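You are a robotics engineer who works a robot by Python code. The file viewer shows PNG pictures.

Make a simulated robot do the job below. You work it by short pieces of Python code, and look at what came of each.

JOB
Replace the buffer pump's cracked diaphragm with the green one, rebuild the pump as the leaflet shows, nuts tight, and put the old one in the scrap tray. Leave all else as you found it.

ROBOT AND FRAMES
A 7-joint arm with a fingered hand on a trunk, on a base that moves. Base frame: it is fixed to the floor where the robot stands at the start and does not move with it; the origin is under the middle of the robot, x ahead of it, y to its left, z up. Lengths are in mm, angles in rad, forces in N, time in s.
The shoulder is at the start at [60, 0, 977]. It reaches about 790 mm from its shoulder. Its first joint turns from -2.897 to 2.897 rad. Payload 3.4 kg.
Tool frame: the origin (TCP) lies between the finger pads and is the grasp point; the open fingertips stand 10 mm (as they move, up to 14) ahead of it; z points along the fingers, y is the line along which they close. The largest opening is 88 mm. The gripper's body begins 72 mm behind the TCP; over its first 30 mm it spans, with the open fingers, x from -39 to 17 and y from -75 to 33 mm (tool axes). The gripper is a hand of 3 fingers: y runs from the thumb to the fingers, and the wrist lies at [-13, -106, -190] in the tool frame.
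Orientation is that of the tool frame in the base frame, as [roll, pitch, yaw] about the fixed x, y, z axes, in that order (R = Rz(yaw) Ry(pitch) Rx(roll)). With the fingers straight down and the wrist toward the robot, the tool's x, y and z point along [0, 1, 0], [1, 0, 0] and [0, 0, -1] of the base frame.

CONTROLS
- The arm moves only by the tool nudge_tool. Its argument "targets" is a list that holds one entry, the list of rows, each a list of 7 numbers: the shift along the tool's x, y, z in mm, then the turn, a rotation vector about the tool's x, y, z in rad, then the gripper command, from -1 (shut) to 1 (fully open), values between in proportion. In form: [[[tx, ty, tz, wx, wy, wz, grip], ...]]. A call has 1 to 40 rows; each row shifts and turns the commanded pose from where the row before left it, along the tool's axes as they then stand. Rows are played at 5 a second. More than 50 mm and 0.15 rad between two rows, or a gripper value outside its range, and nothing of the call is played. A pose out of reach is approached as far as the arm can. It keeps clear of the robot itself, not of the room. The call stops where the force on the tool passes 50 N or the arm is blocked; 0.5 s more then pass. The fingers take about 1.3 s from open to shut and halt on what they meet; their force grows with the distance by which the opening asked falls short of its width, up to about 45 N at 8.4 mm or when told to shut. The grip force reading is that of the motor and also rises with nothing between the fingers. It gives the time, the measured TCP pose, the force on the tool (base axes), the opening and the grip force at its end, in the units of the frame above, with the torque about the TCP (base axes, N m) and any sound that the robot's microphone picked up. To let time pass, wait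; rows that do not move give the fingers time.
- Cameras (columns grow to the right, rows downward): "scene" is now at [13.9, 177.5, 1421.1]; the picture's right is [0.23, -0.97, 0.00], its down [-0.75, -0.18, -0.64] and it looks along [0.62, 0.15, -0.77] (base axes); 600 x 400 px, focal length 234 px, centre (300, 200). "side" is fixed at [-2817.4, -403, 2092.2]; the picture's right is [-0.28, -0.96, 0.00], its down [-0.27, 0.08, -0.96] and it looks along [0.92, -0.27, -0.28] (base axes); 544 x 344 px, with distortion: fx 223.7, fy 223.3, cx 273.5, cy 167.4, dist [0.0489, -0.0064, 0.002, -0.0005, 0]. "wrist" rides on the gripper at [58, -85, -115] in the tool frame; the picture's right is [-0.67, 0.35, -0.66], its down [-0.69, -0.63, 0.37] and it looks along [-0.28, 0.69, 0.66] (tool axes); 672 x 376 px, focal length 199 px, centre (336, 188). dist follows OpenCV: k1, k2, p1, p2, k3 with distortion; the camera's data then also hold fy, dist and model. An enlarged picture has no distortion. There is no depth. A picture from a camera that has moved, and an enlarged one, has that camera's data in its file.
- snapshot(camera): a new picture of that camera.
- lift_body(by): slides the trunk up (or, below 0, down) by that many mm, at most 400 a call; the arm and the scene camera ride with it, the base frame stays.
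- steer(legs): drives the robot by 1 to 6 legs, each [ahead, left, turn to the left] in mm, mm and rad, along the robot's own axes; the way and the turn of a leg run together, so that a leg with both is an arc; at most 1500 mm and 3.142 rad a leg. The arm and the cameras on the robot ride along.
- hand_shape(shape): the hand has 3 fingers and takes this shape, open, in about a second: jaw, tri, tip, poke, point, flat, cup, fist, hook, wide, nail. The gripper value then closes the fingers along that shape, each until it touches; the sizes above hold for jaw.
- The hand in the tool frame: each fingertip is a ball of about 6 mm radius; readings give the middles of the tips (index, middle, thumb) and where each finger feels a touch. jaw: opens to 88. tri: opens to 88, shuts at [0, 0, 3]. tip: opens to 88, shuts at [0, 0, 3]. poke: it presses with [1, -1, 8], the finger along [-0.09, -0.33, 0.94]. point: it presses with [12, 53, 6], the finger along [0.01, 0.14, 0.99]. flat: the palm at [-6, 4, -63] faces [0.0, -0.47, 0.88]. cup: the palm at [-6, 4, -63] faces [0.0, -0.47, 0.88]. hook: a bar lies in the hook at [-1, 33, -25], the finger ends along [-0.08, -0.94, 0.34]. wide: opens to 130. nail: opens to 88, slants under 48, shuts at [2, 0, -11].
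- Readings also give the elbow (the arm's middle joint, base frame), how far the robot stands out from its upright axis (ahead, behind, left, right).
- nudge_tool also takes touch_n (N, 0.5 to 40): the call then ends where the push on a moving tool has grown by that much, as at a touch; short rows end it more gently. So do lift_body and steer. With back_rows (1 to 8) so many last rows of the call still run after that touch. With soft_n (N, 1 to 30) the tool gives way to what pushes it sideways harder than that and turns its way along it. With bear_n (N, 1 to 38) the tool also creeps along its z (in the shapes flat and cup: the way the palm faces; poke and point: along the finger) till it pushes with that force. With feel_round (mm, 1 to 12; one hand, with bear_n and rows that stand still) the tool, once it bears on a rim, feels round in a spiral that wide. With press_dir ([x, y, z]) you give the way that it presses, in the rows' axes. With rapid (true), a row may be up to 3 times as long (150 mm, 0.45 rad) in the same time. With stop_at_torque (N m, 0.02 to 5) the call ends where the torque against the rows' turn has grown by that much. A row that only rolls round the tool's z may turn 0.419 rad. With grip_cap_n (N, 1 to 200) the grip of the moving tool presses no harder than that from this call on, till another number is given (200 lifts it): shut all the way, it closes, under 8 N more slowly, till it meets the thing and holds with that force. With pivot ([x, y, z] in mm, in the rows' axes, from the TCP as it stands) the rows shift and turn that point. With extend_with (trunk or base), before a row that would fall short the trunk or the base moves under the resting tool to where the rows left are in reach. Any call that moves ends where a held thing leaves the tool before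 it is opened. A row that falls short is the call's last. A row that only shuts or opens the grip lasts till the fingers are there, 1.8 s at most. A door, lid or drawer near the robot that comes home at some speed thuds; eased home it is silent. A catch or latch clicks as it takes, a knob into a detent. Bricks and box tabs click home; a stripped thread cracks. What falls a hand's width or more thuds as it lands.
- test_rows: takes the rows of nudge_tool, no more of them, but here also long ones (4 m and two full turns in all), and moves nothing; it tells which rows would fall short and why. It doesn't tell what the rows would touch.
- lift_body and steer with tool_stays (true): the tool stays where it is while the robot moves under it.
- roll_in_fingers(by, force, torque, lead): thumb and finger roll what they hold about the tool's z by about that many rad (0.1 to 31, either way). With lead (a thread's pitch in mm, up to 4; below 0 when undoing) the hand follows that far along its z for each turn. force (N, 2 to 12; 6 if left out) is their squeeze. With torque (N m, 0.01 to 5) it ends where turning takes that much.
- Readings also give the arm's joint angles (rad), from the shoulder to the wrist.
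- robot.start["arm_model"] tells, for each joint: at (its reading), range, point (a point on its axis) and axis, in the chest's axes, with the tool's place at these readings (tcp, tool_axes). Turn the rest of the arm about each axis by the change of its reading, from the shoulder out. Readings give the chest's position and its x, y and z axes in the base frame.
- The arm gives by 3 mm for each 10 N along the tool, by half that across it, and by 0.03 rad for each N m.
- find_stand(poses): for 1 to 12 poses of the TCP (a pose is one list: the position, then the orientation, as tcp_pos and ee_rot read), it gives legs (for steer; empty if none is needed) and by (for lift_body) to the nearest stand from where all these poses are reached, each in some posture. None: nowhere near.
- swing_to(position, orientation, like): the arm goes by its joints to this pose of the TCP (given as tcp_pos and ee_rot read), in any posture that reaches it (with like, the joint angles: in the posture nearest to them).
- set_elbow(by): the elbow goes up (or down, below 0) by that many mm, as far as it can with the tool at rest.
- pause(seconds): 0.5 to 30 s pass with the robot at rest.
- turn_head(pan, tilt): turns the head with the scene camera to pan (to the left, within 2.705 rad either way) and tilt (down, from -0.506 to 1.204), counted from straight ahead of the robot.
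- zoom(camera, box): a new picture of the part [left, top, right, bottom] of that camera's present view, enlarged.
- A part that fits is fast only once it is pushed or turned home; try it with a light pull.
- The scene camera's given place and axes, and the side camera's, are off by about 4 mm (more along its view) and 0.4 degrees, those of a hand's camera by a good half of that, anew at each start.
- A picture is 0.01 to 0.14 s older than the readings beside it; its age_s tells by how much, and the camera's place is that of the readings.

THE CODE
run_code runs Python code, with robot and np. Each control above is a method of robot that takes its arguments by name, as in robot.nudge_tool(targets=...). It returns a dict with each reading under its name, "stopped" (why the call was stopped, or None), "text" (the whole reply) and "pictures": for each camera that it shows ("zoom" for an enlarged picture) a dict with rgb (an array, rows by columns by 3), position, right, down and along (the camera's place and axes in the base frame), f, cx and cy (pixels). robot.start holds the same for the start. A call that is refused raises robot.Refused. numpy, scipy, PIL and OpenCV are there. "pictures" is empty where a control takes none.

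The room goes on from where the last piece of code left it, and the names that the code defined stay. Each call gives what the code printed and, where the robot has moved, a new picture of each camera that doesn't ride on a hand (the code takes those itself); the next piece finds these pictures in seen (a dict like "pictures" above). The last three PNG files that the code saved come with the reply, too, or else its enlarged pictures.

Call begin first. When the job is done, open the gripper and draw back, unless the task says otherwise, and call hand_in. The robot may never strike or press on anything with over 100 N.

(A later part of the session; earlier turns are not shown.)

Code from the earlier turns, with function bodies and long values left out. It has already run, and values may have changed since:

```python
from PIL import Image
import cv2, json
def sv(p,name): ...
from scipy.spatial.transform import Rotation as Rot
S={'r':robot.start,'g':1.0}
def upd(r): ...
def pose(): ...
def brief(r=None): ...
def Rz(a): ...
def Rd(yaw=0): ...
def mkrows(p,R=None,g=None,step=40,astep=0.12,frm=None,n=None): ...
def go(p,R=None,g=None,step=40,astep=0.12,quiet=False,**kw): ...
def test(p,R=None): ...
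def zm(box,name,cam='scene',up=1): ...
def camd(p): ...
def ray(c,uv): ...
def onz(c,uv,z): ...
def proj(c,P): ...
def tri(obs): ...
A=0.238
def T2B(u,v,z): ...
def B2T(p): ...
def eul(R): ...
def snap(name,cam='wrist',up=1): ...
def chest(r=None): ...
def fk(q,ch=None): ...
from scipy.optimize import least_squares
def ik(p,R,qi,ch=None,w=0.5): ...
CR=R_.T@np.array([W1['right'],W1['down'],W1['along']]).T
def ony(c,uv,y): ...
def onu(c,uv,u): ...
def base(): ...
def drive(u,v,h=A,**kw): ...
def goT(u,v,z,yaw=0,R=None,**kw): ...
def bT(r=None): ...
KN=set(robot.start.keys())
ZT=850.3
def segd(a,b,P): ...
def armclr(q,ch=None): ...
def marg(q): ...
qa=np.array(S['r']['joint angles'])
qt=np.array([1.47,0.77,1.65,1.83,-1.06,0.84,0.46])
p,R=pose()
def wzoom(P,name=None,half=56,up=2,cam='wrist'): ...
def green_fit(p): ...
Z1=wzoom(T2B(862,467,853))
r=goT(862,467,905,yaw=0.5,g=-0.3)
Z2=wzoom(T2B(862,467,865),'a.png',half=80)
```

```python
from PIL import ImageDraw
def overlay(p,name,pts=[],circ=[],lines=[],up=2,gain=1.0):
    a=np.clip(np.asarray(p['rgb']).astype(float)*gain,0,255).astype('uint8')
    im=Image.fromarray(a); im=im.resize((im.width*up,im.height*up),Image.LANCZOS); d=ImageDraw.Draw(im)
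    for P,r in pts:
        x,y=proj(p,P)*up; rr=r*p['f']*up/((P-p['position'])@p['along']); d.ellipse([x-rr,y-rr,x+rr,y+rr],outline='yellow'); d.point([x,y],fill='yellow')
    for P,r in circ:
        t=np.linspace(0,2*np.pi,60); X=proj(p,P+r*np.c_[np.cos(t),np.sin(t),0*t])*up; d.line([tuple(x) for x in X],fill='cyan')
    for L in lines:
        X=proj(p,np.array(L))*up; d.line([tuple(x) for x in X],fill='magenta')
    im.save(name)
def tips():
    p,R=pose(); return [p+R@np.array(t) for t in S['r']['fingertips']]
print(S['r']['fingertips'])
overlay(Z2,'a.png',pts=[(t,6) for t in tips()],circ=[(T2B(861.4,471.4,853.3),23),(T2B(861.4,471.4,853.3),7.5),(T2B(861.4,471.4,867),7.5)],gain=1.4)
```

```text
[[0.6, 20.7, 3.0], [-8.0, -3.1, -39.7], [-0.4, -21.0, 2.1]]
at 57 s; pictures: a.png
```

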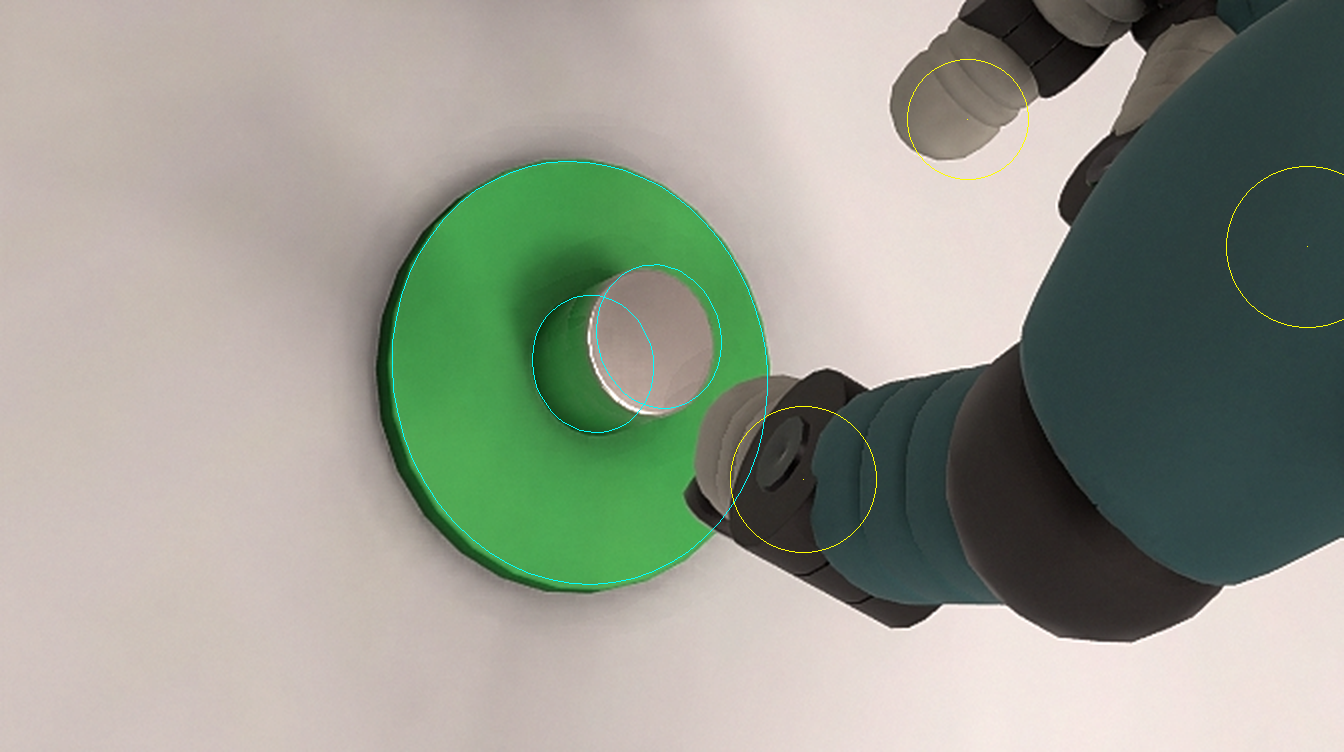

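```python
def hold(n=3,g=None,**kw):
    if g is not None: S['g']=g
    r=upd(robot.nudge_tool(targets=[[[0,0,0,0,0,0,float(S['g'])]]*n],**kw)); return r
gx,gy=861.4+0.48*2.8,471.4-0.88*2.8
goT(gx,gy,880,yaw=0.5,step=8)
hold();bT();hold();bT()
upd(robot.pause(seconds=1));bT()
goT(gx,gy,880,yaw=0.5,step=8)
hold();bT()
Z2=wzoom(T2B(862,467,865),half=80);print(green_fit(Z2))
overlay(Z2,'a.png',pts=[(t,6) for t in tips()],gain=1.4)
```

```text
t 58.3 stop None uvz [862.  467.7 880.9] rv [ -8   1 502] F [-0.3 -0.3  0.6] T [-0.04 -0.    0.  ] w 30.9 ff 0.0 cz 1115.7 []
t 59.0 stop None uvz [862.7 468.  880.4] rv [ -8   1 502] F [-0.4  0.2 -0.3] T [0.   0.01 0.02] w 30.9 ff 0.0 cz 1115.7 ['mean force: [0.01, 0.27, -0.16]']
t 59.7 stop None uvz [862.6 468.  880.5] rv [ -8   1 502] F [-0.   0.4 -0.5] T [ 0.01  0.04 -0.03] w 30.9 ff 0.0 cz 1115.7 ['mean force: [0.21, -0.07, 0.17]']
t 60.7 stop None uvz [862.6 468.  880.5] rv [ -8   1 502] F [ 0.2 -0.3  0.7] T [-0.01 -0.02 -0.02] w 30.9 ff 0.0 cz 1115.7 ['mean force: [-0.06, -0.1, 0.07]']
t 61.3 stop None uvz [863.3 469.2 878.8] rv [  0  -1 503] F [0.5 0.1 0. ] T [0.01 0.01 0.  ] w 30.9 ff 0.0 cz 1115.7 []
t 61.9 stop None uvz [863.3 469.4 878.7] rv [  0  -1 503] F [ 0.9 -0.2 -1.1] T [-0.01  0.02  0.  ] w 30.9 ff 0.1 cz 1115.7 ['mean force: [-0.01, -0.06, 0.09]']
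[858.51 472.56  21.54]
at 62 s; pictures: scene, side, a.png
```

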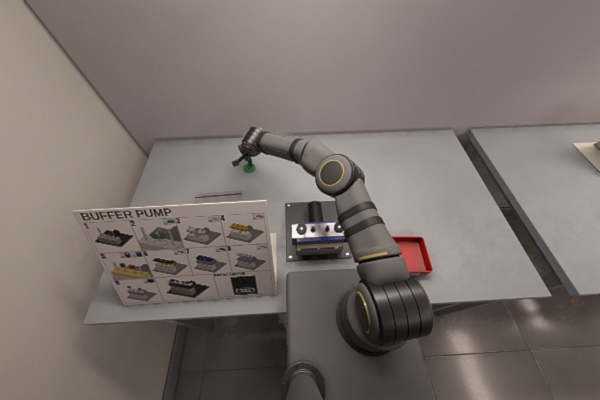

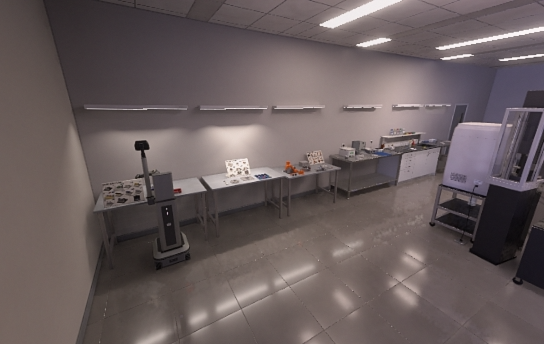

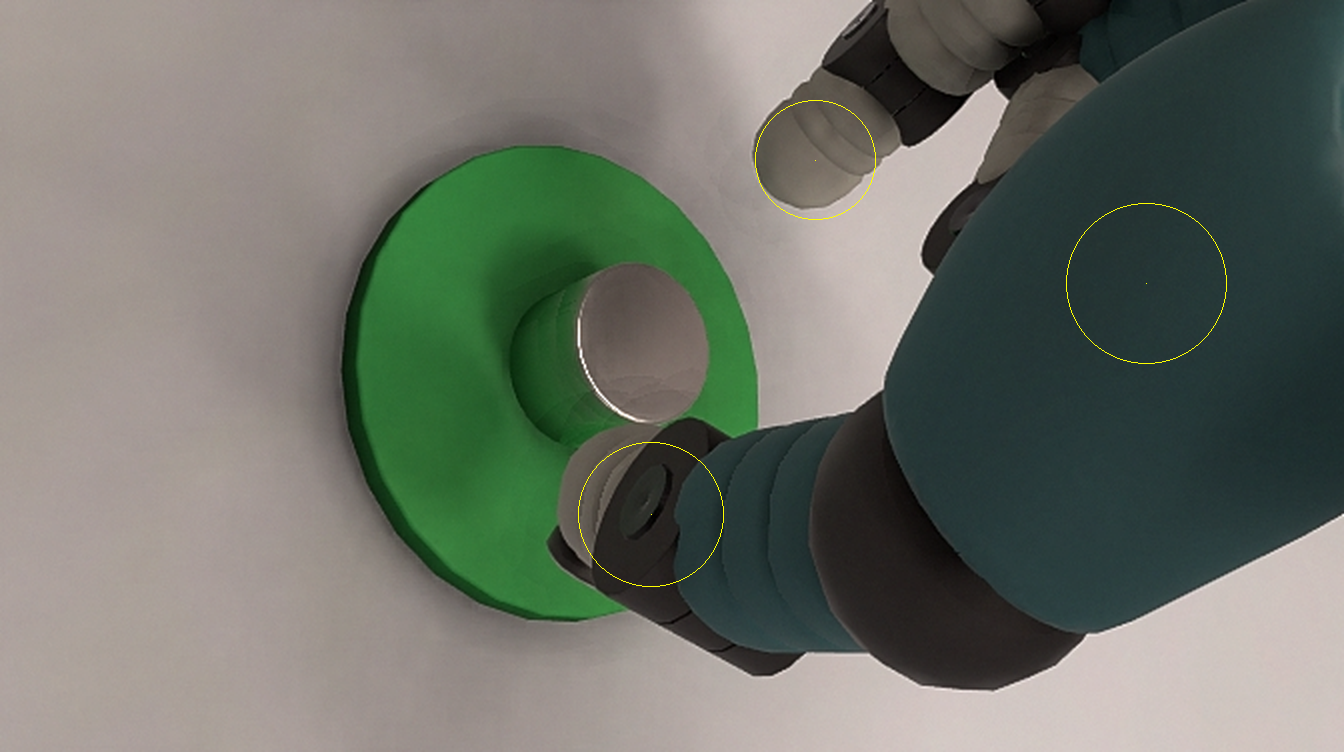

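```python
CP0=np.array([58.,-85,-115])
def camM(c): 
    M=np.array([c['right'],c['down'],c['along']],float).T; U,_,Vt=np.linalg.svd(M); return U@Vt
goT(gx,gy,925,yaw=0.5,step=15)
log=[]
for d in [(0,0,0),(2,0,0),(-2,0,0),(0,2,0),(0,-2,0),(0,0,2),(0,0,-2),(0,0,0)]:
    r=upd(robot.nudge_tool(targets=[[[*d,0,0,0,S['g']]]+[[0,0,0,0,0,0,S['g']]]*3]))
    z=wzoom(T2B(862,467,853)); p,R=pose()
    log.append((z,p,R))
    print(d,'tcp',B2T(p).round(1),'cam',B2T(z['position']).round(1),'CP',(R.T@(z['position']-p)).round(1),'dR',(Rot.from_matrix(R.T@camM(z)@CR.T).as_rotvec()*1000).round(1),'fk',B2T(fk(r['joint angles'])[0]).round(1),green_fit(z))
```

```text
t 63.3 stop None uvz [861.4 467.6 926.4] rv [  1   8 493] F [-0.3 -0.7  0. ] T [-0.02  0.   -0.02] w 30.9 ff 0.1 cz 1112.8 []
(0, 0, 0) tcp [861.2 467.6 926.3] cam [ 759.3  478.4 1042.5] CP [  58.1  -85.6 -115.4] dR [ 2.   2.  -0.8] fk [861.1 465.7 925. ] [861.28 471.35  23.98]
(2, 0, 0) tcp [860.3 468.3 925.1] cam [ 759.1  480.5 1041.1] CP [  59.   -84.2 -115.2] dR [ 0.9 -0.4 -1.8] fk [859.9 467.1 924. ] [862.1  472.32  23.94]
(-2, 0, 0) tcp [861.3 466.6 925.6] cam [ 759.3  478.5 1041.5] CP [  59.1  -85.1 -115.1] dR [ 0.8  0.2 -0.6] fk [861.1 465.8 925. ] [861.38 471.18  23.92]
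(0, 2, 0) tcp [862.5 469.3 925.9] cam [ 761.2  480.3 1041.2] CP [  58.   -84.9 -114.5] dR [ 1.6 -0.5 -0.2] fk [863.2 467.  925.8] [860.99 471.47  23.84]
(0, -2, 0) tcp [860.9 467.5 927.2] cam [ 759.8  478.8 1041.9] CP [  58.1  -84.6 -113.9] dR [1.2 0.7 0. ] fk [861.5 466.1 926. ] [861.58 471.11  23.87]
(0, 0, 2) tcp [863.3 469.1 924.8] cam [ 759.9  479.5 1040.8] CP [  58.5  -87.1 -115.2] dR [ 2.   0.9 -0.3] fk [861.5 466.5 925.3] [861.2  470.94  23.84]
(0, 0, -2) tcp [861.  468.  926.5] cam [ 760.   479.4 1042.5] CP [  58.3  -84.5 -115.2] dR [ 3.3  1.5 -1.4] fk [861.4 466.5 925.7] [861.09 471.06  23.85]
(0, 0, 0) tcp [861.  468.  926.4] cam [ 760.   479.4 1042.5] CP [  58.3  -84.5 -115.3] dR [ 3.3  1.5 -1.4] fk [861.4 466.5 925.7] [861.11 471.06  23.87]
at 70 s; pictures: scene, side, 101_zoom.png, 104_zoom.png, 107_zoom.png
```

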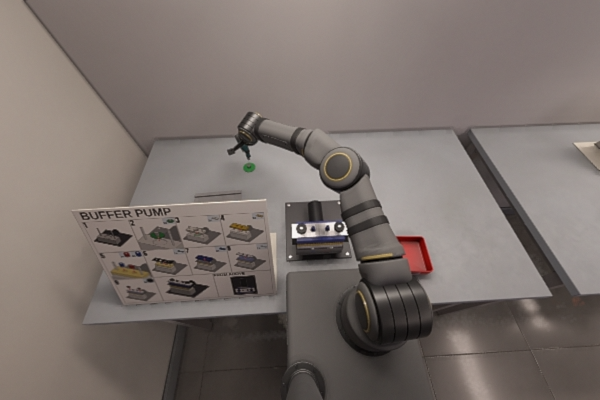

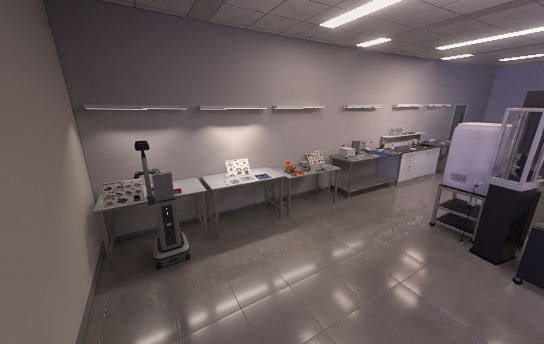

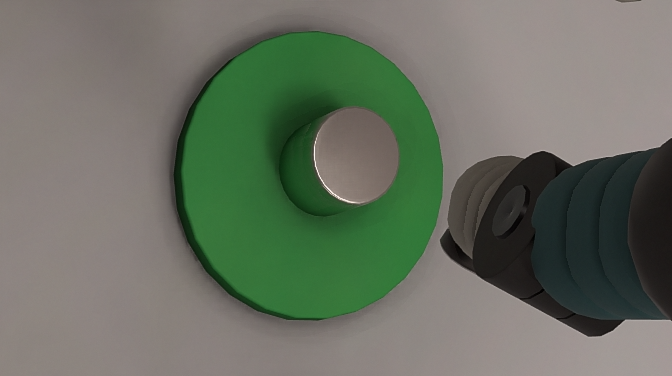

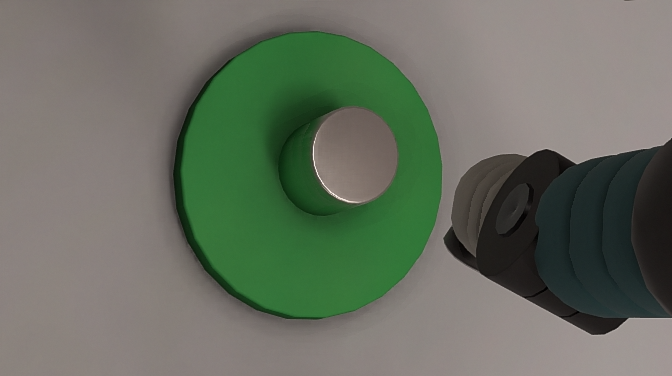

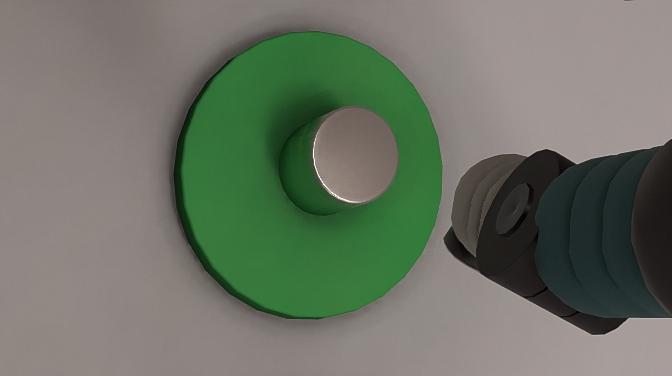

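```python
CRlog=[R.T@camM(z) for z,p,R in log[:7]]+[CR]
def CRm(): return Rot.from_matrix(np.array(CRlog)).mean().as_matrix()
def est(c=None):
    c=c or robot.snapshot(camera='wrist')['pictures']['wrist']
    p,R=pose(); CRlog.append(R.T@camM(c))
    Rc=camM(c)@CRm().T; Rm=Rot.from_matrix(np.array([Rc,Rc,R])).mean().as_matrix()
    pc=np.array(c['position'])-Rm@CP0
    return 0.65*pc+0.35*p,Rm
C={}
def sync():
    C['p'],C['R']=est(); return B2T(C['p'])
def mv(u=None,v=None,z=None,yaw=None,R=None,g=None,step=40,astep=0.12,settle=0,quiet=False,**kw):
    cur=B2T(C['p']); t=np.array([cur[0] if u is None else u,cur[1] if v is None else v,cur[2] if z is None else z],float)
    if R is None: R=C['R'] if yaw is None else Rd(A+yaw)
    if g is not None: S['g']=g
    p=T2B(*t); rows=mkrows(p,R,S['g'],step,astep,frm=(C['p'],C['R']))+[[0,0,0,0,0,0,float(S['g'])]]*settle
    p0=C['p'].copy()
    for i in range(0,len(rows),40):
        r=upd(robot.nudge_tool(targets=[rows[i:i+40]],**kw))
        if r['stopped']: break
    if r['stopped'] or 'short' in r['text']:
        pe,Re=est()
        if r['stopped'] and "on the row's line" in r['stopped'] and np.linalg.norm(p-p0)>0.01:
            d=(p-p0)/np.linalg.norm(p-p0); C['p']=p0+d*((pe-p0)@d)
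            if np.linalg.norm(Rot.from_matrix(R.T@C['R']).as_rotvec())>0.01: C['R']=Re
        else: C['p'],C['R']=pe,Re
    else: C['p'],C['R']=p,R
    if not quiet: bT(r)
    return r
def bT(r=None):
    r=r or S['r']; p,R=pose()
    rv=Rot.from_matrix(R@Rd(A).T).as_rotvec()
    F=B2T(r.get('mean force',r['wrist_force']));T=B2T(r['torque'])
    extra=[l for l in r['text'].split('\n') if l.split(':')[0] not in KN and not l.startswith(('joints allow','mean force','stopped in'))]
    print('t',r['t'],(r['stopped'] or '')[:70],'uvz',B2T(p).round(1),'rv',np.round(B2T(rv)*1000).astype(int),'F',F.round(1),'T',T.round(2),'w',r['grip_width'],'ff',r['finger_force'],'cz',r['chest position'][2],extra or '')
print(sync(),S['r']['trunk travel left (down, up)'])
mv(862.4,469.4,878,yaw=0.5,step=15,settle=2); print(B2T(est()[0]))
mv(z=863.5,step=3,touch_n=2,settle=2); print(B2T(est()[0]),S['r']['trunk travel left (down, up)'])
z=wzoom(T2B(862,470,865),'a.png',half=80)
```

```text
[861.14 468.35 926.51] [-590.0, 0.0]
t 72.1  uvz [862.3 468.5 878. ] rv [  4  -3 502] F [ 0.3 -0.1 -0.1] T [-0.01  0.    0.01] w 30.9 ff 0.1 cz 1112.8 
[861.77 469.7  877.44]
t 73.7  uvz [864.3 468.3 864.8] rv [  4  -3 502] F [ 0.2 -0.1  0. ] T [-0.02  0.01  0.02] w 30.9 ff 0.0 cz 1112.8 ['touch: [-, -, [3.2, -25.5, 10.0]]']
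[864.43 468.85 864.56] [-590.0, 0.0]
at 74 s; pictures: scene, side, a.png
```

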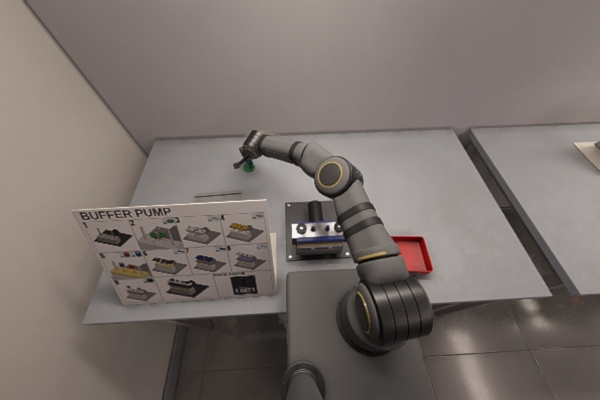

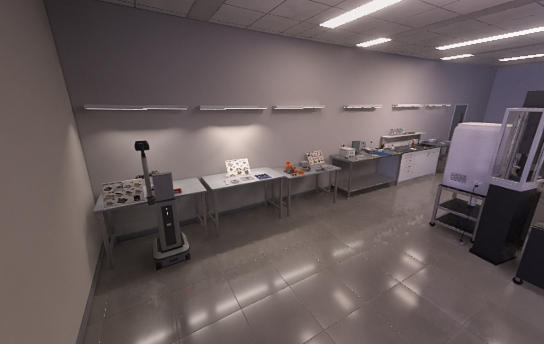

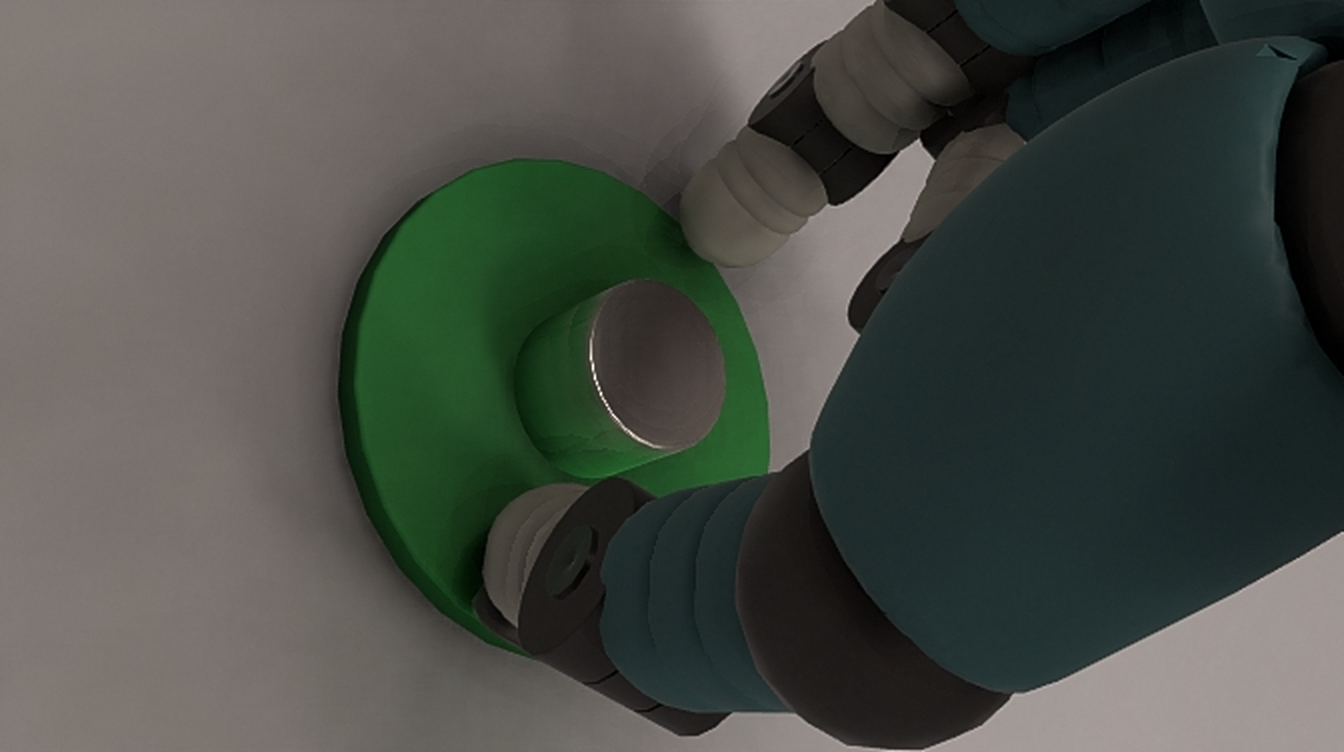

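```python
mv(u=861.4,z=865,settle=2); print(B2T(est()[0]))
r=hold(1,g=-1,grip_cap_n=10); r=hold(3); bT(); print(r['fingertips'])
z=wzoom(T2B(862,470,865),'a.png',half=80)
mv(z=900,step=8,settle=1)
z=wzoom(C['p'],'b.png',half=80)
```

```text
t 74.5  uvz [864.2 468.3 867.7] rv [  4  -5 502] F [ 0.5 -0.2 -0.2] T [-0.02 -0.01  0.  ] w 30.9 ff 0.2 cz 1112.8 
[863.87 468.58 866.48]
t 77.1  uvz [864.  468.4 867.6] rv [  4  -3 502] F [-0.   0.2  0.1] T [-0.   -0.01  0.  ] w 11.2 ff 4.9 cz 1112.8 ['touch: [[0.6, 6.6, 2.7], -, [1.3, -9.0, 2.6]]']
[[1.2, 10.4, 2.7], [-6.7, -2.6, -47.3], [-0.2, -14.1, 2.8]]
t 78.5  uvz [861.8 468.4 899.7] rv [  6  -4 502] F [-0.6  0.  -1. ] T [-0.01  0.   -0.01] w 11.4 ff 4.2 cz 1120.3 ['touch: [[1.2, 7.4, 3.0], -, [2.0, -9.2, 2.6]]']
at 79 s; pictures: scene, side, a.png, b.png
```

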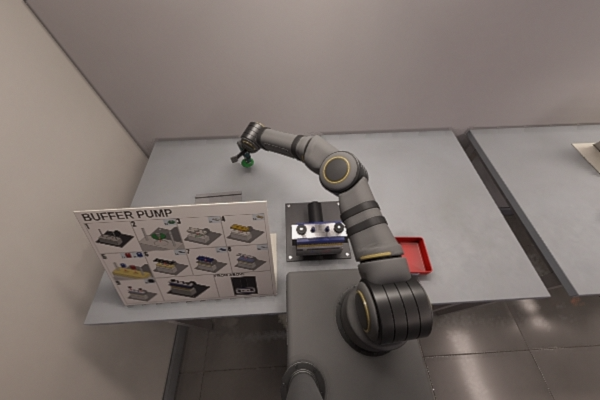

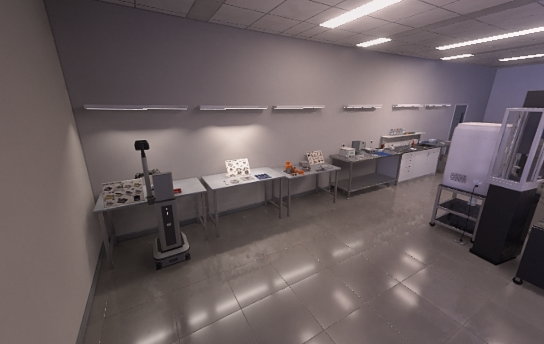

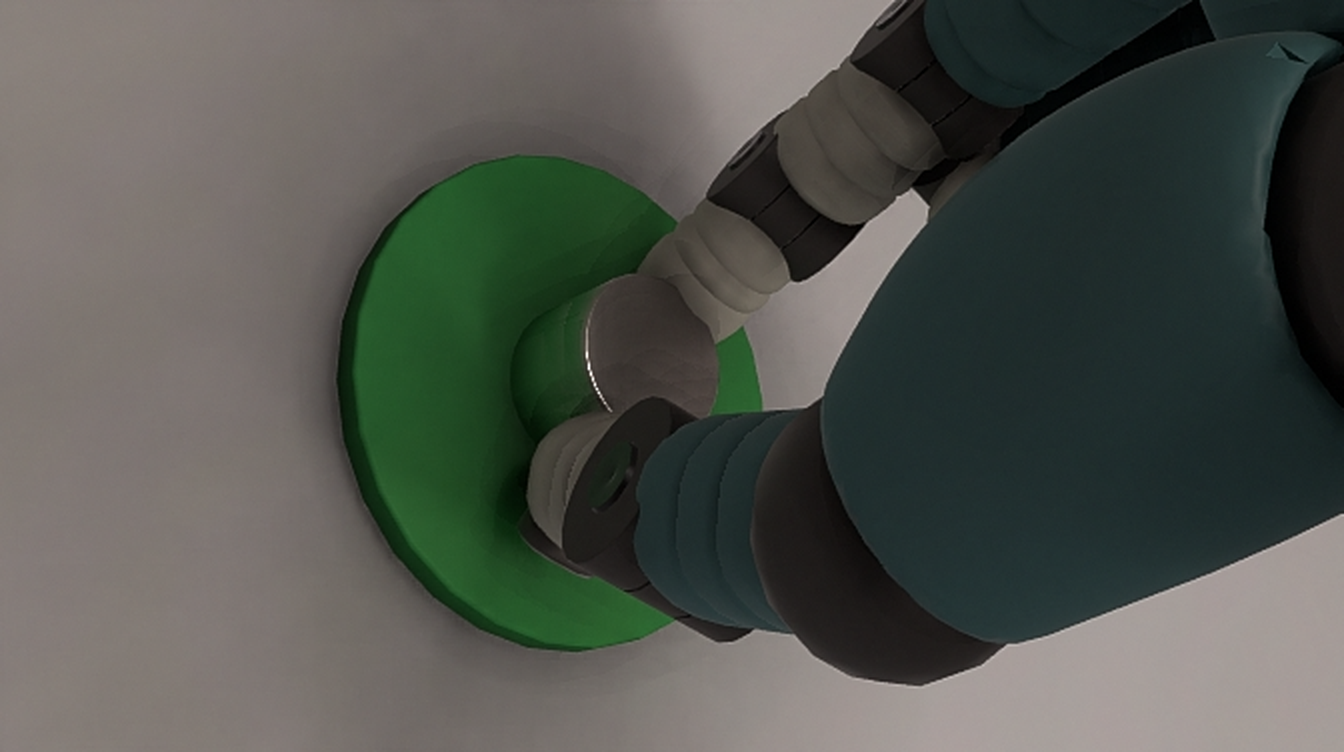

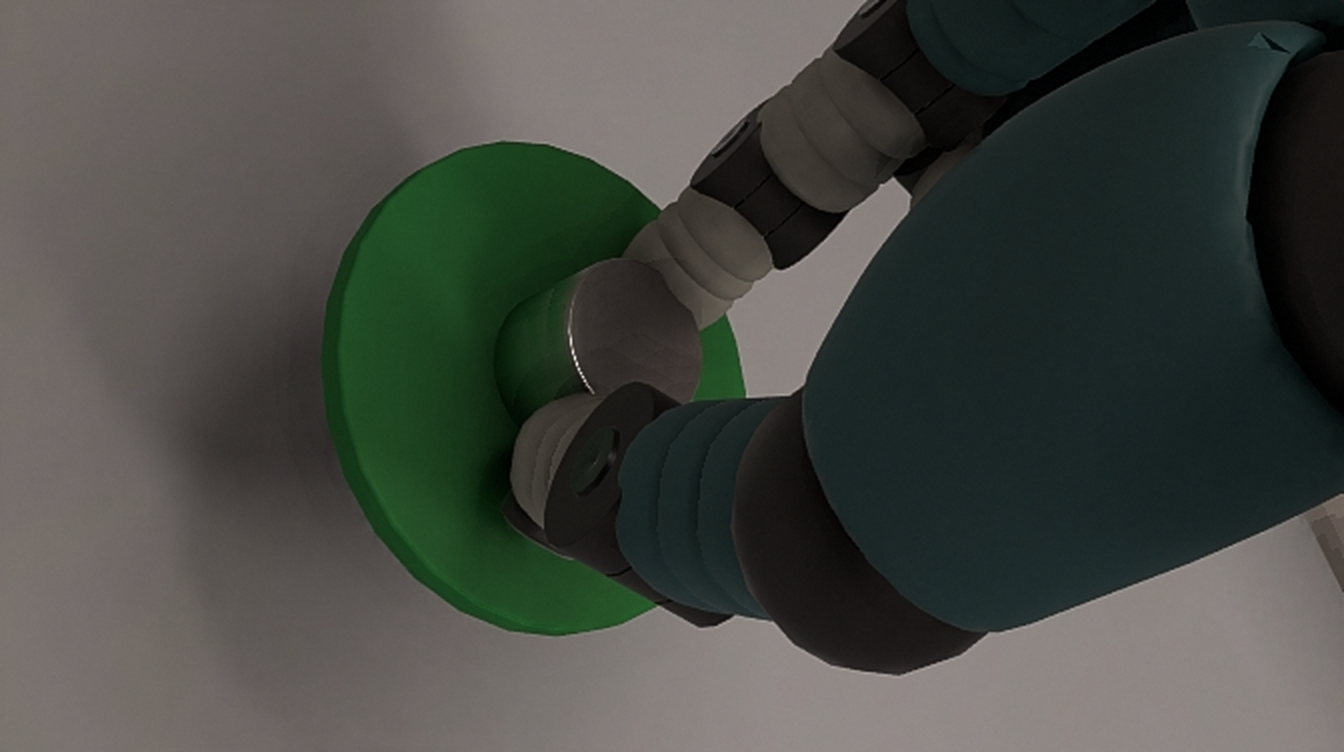

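```python
mv(z=1000,step=25); mv(790,330,1000,yaw=0.2,step=25); print(armclr(S['r']['joint angles']))
mv(760,300,960,yaw=0,step=25); print(armclr(S['r']['joint angles']))
mv(z=875,step=15,settle=1)
r=mv(z=860,step=1.5,touch_n=1.5); print(B2T(C['p']))
z=wzoom(C['p'],'a.png',half=80)
```

```text
t 79.9  uvz [863.9 465.2 998. ] rv [  6  -2 502] F [-0.2 -0.7 -0.1] T [ 0.03 -0.05  0.04] w 11.4 ff 3.3 cz 1116.8 ['touch: [[1.7, 6.8, 2.7], -, [1.7, -8.7, 2.4]]']
t 81.8  uvz [792.1 328.7 996.7] rv [  8  -3 198] F [-0.4 -0.8 -0.2] T [-0.   -0.01 -0.01] w 12.2 ff 4.4 cz 1116.8 ['touch: [[1.4, 6.6, 2.7], -, [2.5, -8.0, 1.7]]']
([175, 246], array([ 485.,   88., 1301.]))
t 82.9  uvz [762.6 298.8 958.6] rv [ 6 -4  3] F [-0.   0.3 -0.4] T [ 0.01 -0.01  0.04] w 12.2 ff 4.4 cz 1116.5 ['touch: [[0.6, 7.0, 2.0], -, [1.9, -8.5, 1.8]]']
([140, 201], array([ 470.,   96., 1315.]))
t 84.6  uvz [760.9 298.6 875.9] rv [ 6 -4  3] F [-0.7  0.4  0.1] T [0.02 0.01 0.02] w 12.2 ff 4.4 cz 1117.0 ['touch: [[1.3, 6.4, 2.8], -, [2.0, -8.0, 1.8]]']
t 86.8 stopped in row 9: the force on the tool changed by as much as was aske uvz [761.3 298.5 866. ] rv [ 6 -4  3] F [ 0.3 -0.6  0.2] T [-0.02  0.   -0.01] w 12.6 ff 5.1 cz 1117.0 ['touch: [[1.1, 6.7, 2.6], -, [1.9, -7.7, 2.2]]']
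[760.   300.   865.43]
at 87 s; pictures: scene, side, a.png
```

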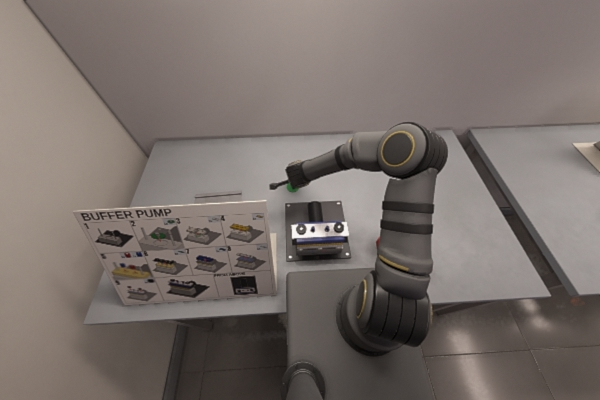

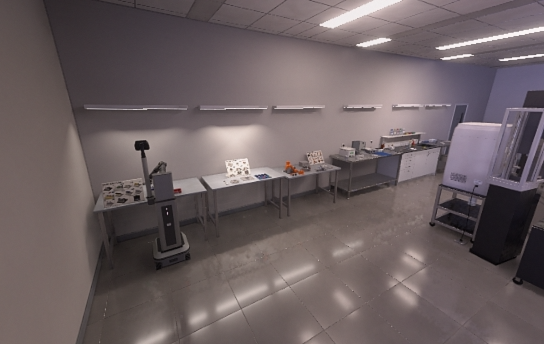

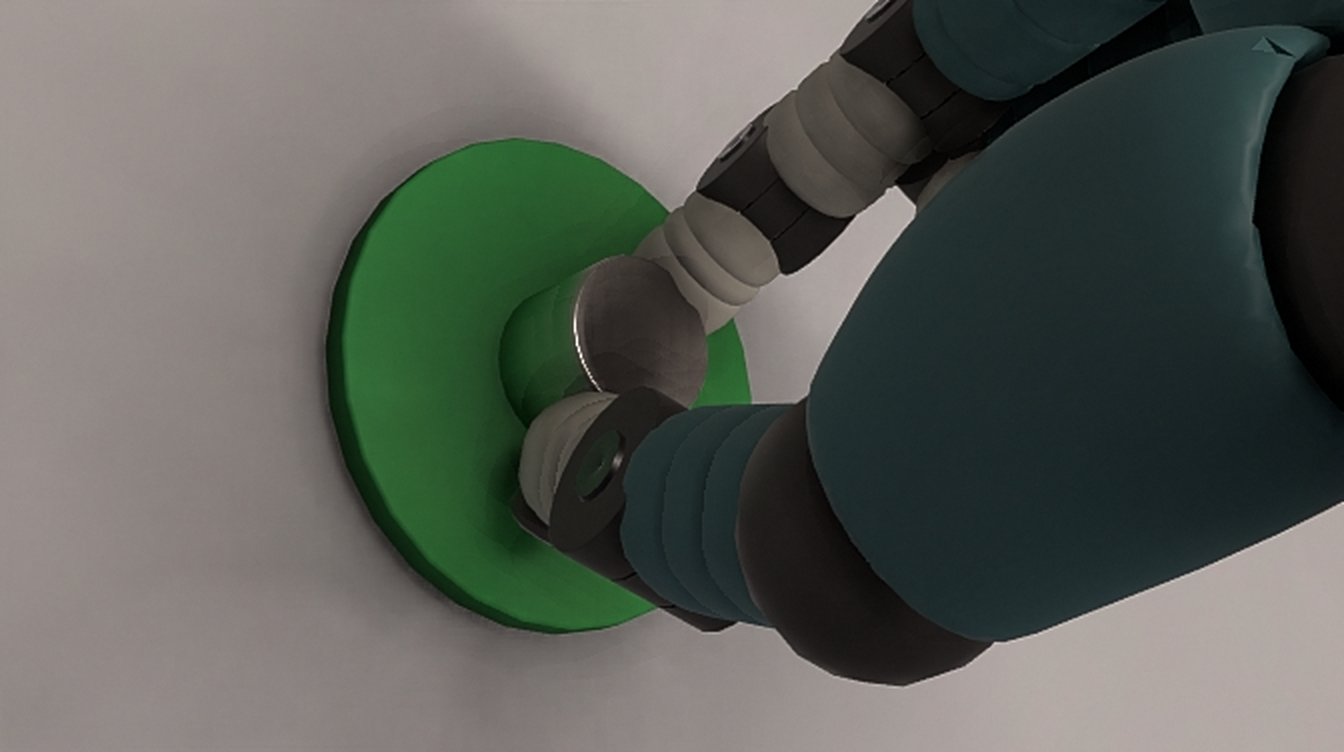

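```python
hold(1,g=-0.35); hold(2); bT()
mv(z=930,step=12,settle=1); print(green_fit(wzoom(T2B(760,300,853),'a.png')))
mv(740,170,1100,step=35)
r=drive(125,142,h=base()[2]); print(sync())
mv(600,200,1080,yaw=0,settle=2); print(S['r']['joint angles'],armclr(S['r']['joint angles']))
W=snap('b.png',up=2)
```

```text
t 89.4  uvz [760.5 299.  864.6] rv [ 6 -4  3] F [0.2 0.1 0.5] T [-0.01  0.    0.01] w 27.4 ff 0.0 cz 1117.0 
t 91.1  uvz [759.2 298.8 931.1] rv [ 6 -4  3] F [ 0.6 -0.2 -0.4] T [0.   0.   0.01] w 27.4 ff 0.2 cz 1117.0 
[760.19 304.3   23.64]
t 93.8  uvz [ 739.   168.5 1099.3] rv [ 6 -4  3] F [ 0.  -0.4 -0.8] T [ 0.02 -0.01  0.03] w 27.4 ff 0.0 cz 1117.0 
None 95.3 [126.34 139.03   0.  ] 0.239 [89.5, 167.4, 1116.8]
[ 619.3   167.51 1096.64]
t 96.3  uvz [ 598.   200.7 1080.8] rv [-3  3  3] F [-0.6  0.5  0. ] T [-0.01  0.04  0.02] w 27.4 ff 0.1 cz 1116.8 
[1.524, 0.346, 1.831, 2.101, -0.848, 0.625, 0.787] ([166, 124], array([ 224.,   62., 1365.]))
at 96 s; pictures: scene, side, a.png, b.png
```

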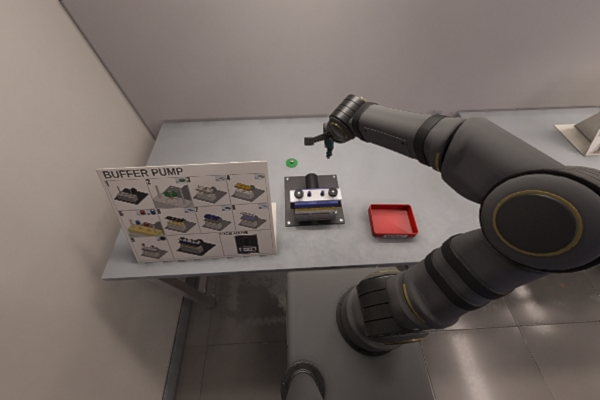

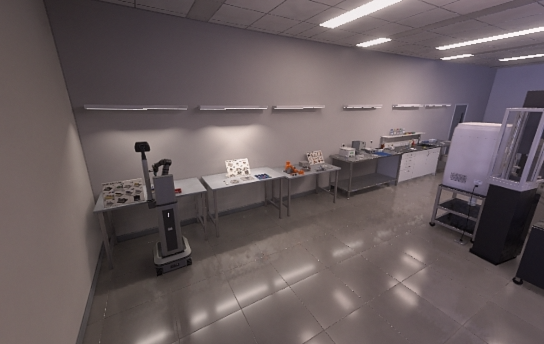

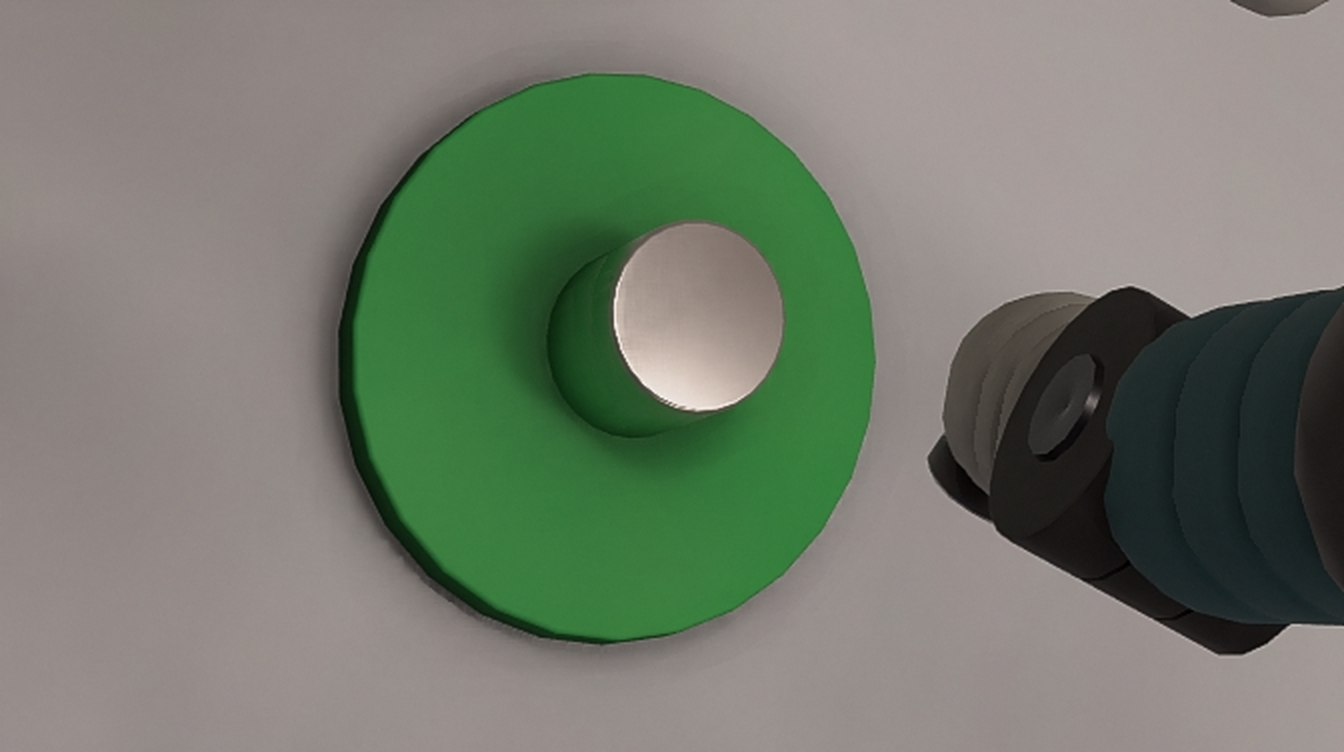

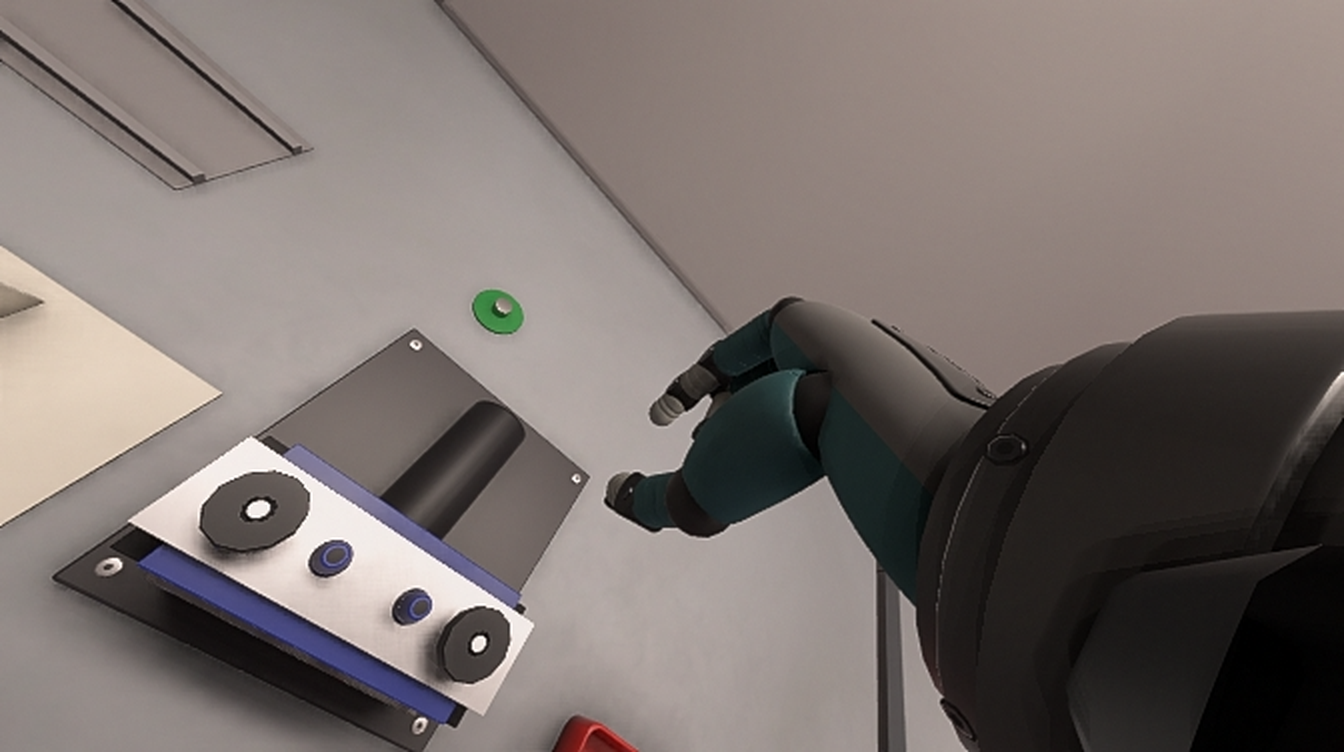

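```python
mv(620,150,1200,yaw=0)
drive(105,140,h=base()[2]); upd(robot.lift_body(by=-130)); print(sync(),S['r']['joint angles'],armclr(S['r']['joint angles']))
upd(robot.turn_head(pan=-0.15,tilt=0.9))
q=np.array(S['r']['joint angles'])
for tg in [(529,235,1050,0),(529,235,910,0),(529,286,970,0),(529,286,970,0.7),(529,286,970,-0.5),(529,183,970,0),(620,20,860,0),(760,20,860,0),(760,300,865,0.2),(490,-30,900,0)]:
    qq,e=ik(T2B(*tg[:3]),Rd(A+tg[3]),q); print(tg,round(e,1),qq,armclr(qq))
```

```text
t 97.7  uvz [ 618.8  152.4 1203.7] rv [-1  4  3] F [ 0.1 -0.3 -0.7] T [ 0.02 -0.   -0.02] w 27.4 ff 0.0 cz 1116.8 
None 98.9 [103.5  141.18   0.  ] 0.231 [66.8, 162.4, 1117.8]
[ 596.4   154.05 1074.1 ] [1.51, 0.49, 1.902, 1.7, -0.745, 1.025, 0.482] ([212, 119], array([ 203.,   30., 1223.]))
(529, 235, 1050, 0) 0.0 [ 1.65  0.53  2.28  1.99 -0.87  1.06  0.86] ([124, 72], array([ 180.,   26., 1224.]))
(529, 235, 910, 0) 0.0 [ 1.66  0.32  2.06  2.32 -1.04  0.56  1.13] ([131, 31], array([ 188.,   72., 1241.]))
(529, 286, 970, 0) 0.0 [ 1.53  0.33  2.15  2.14 -0.9   0.8   1.09] ([77, 10], array([ 195.,   76., 1241.]))
(529, 286, 970, 0.7) 0.0 [ 1.32  0.72  1.92  2.1  -0.82  0.75  0.21] ([90, 8], array([ 235.,  -10., 1191.]))
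(529, 286, 970, -0.5) 0.0 [ 1.42  0.08  2.07  2.01 -0.78  1.02  1.51] ([61, 9], array([ 194.,  141., 1249.]))
(529, 183, 970, 0) 0.0 [ 1.8   0.59  2.17  2.25 -1.    0.81  0.87] ([179, 9], array([ 162.,    8., 1215.]))
(620, 20, 860, 0) 0.0 [ 1.41  0.8   1.31  1.95 -1.2   0.53  0.5 ] ([349, 150], array([ 227.,  -45., 1163.]))
(760, 20, 860, 0) 0.0 [ 0.88  1.17  1.23  1.19 -1.24  0.8   0.29] ([349, 180], array([ 345.,  -27., 1079.]))
(760, 300, 865, 0.2) 0.0 [ 0.34  1.15  1.19  1.17 -1.41  0.87  0.67] ([152, 91], array([ 403.,   89., 1084.]))
(490, -30, 900, 0) 0.0 [ 2.17  0.91  1.79  2.28 -1.02  0.65  0.15] ([349, 201], array([  78.,  -44., 1155.]))
at 102 s; pictures: scene, side
```

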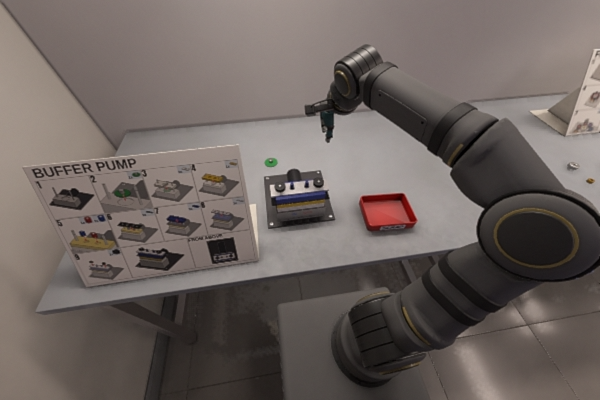

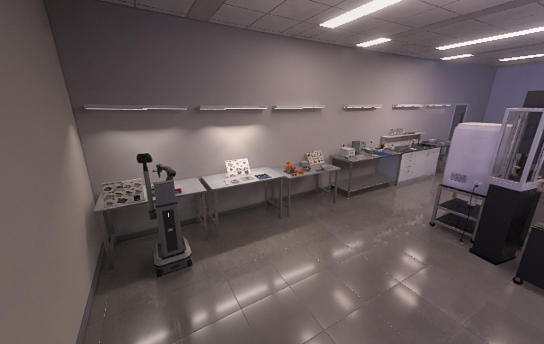

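```python
FE=dict(sL=T2B(529,285,975),sR=T2B(529,183,975),FL=T2B(491.3,322,860),FR=T2B(491.3,147.5,860),BL=T2B(676,322,860),BR=T2B(676,147.5,860))
views=[]
def takeview():
    c=robot.snapshot(camera='wrist')['pictures']['wrist']; est(c); out={'cam':c,'tcp':pose(),'z':{}}
    for k,P in FE.items():
        x,y=proj(c,P)
        if 10<x<662 and 10<y<366:
            x=np.clip(x,56,616);y=np.clip(y,31.34,376-31.34)
            out['z'][k]=robot.zoom(camera='wrist',box=[float(x-56),float(y-31.33),float(x+56),float(y+31.33)])['pictures']['zoom']
    views.append(out)
for tg in [(560,200,1080,0),(500,200,1030,0),(520,230,1030,0.7),(580,180,1030,0.9),(540,200,1060,-0.6),(490,140,1020,0.3)]:
    mv(*tg[:3],yaw=tg[3],settle=3); takeview()
def sheet():
    tiles=[]
    for vw in views:
        row=[]
        for k,P in FE.items():
            t=np.zeros((200,200,3),'uint8')
            if k in vw['z']:
                z=vw['z'][k]; x,y=proj(z,P); M=np.float32([[1,0,100-x],[0,1,100-y]]); t=cv2.warpAffine(np.asarray(z['rgb']).astype('uint8'),M,(200,200))
            row.append(t)
        tiles.append(np.hstack(row))
    Image.fromarray(np.vstack(tiles)).save('a.png')
sheet()
```

```text
t 103.2  uvz [ 557.3  199.9 1079.2] rv [-3  3  3] F [-0.1  0.3 -0.1] T [-0.02  0.06  0.01] w 27.4 ff 0.1 cz 987.9 
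t 104.3  uvz [ 497.7  201.3 1027.3] rv [-2 -5  2] F [-0.8 -0.1 -0.3] T [-0.01  0.01  0.02] w 27.4 ff 0.1 cz 987.9 
t 106.9  uvz [ 521.3  229.2 1031.1] rv [  0  -2 698] F [0.2 0.  0.1] T [-0.   -0.01  0.03] w 27.4 ff 0.1 cz 987.9 
t 107.9  uvz [ 580.1  178.3 1029.6] rv [  2  -4 901] F [ 0.3 -0.5  0.4] T [ 0.01 -0.   -0.05] w 27.4 ff 0.0 cz 987.9 
t 111.2  uvz [ 539.9  199.4 1061.2] rv [   0   -4 -601] F [-0.4 -0.2  0.1] T [-0.01 -0.06  0.02] w 27.4 ff 0.1 cz 987.6 
t 113.5  uvz [ 489.1  137.9 1019.9] rv [ -2  -3 303] F [-0. -0. -0.] T [-0.01 -0.02  0.01] w 27.4 ff 0.0 cz 987.6
at 114 s; pictures: scene, side, a.png
```

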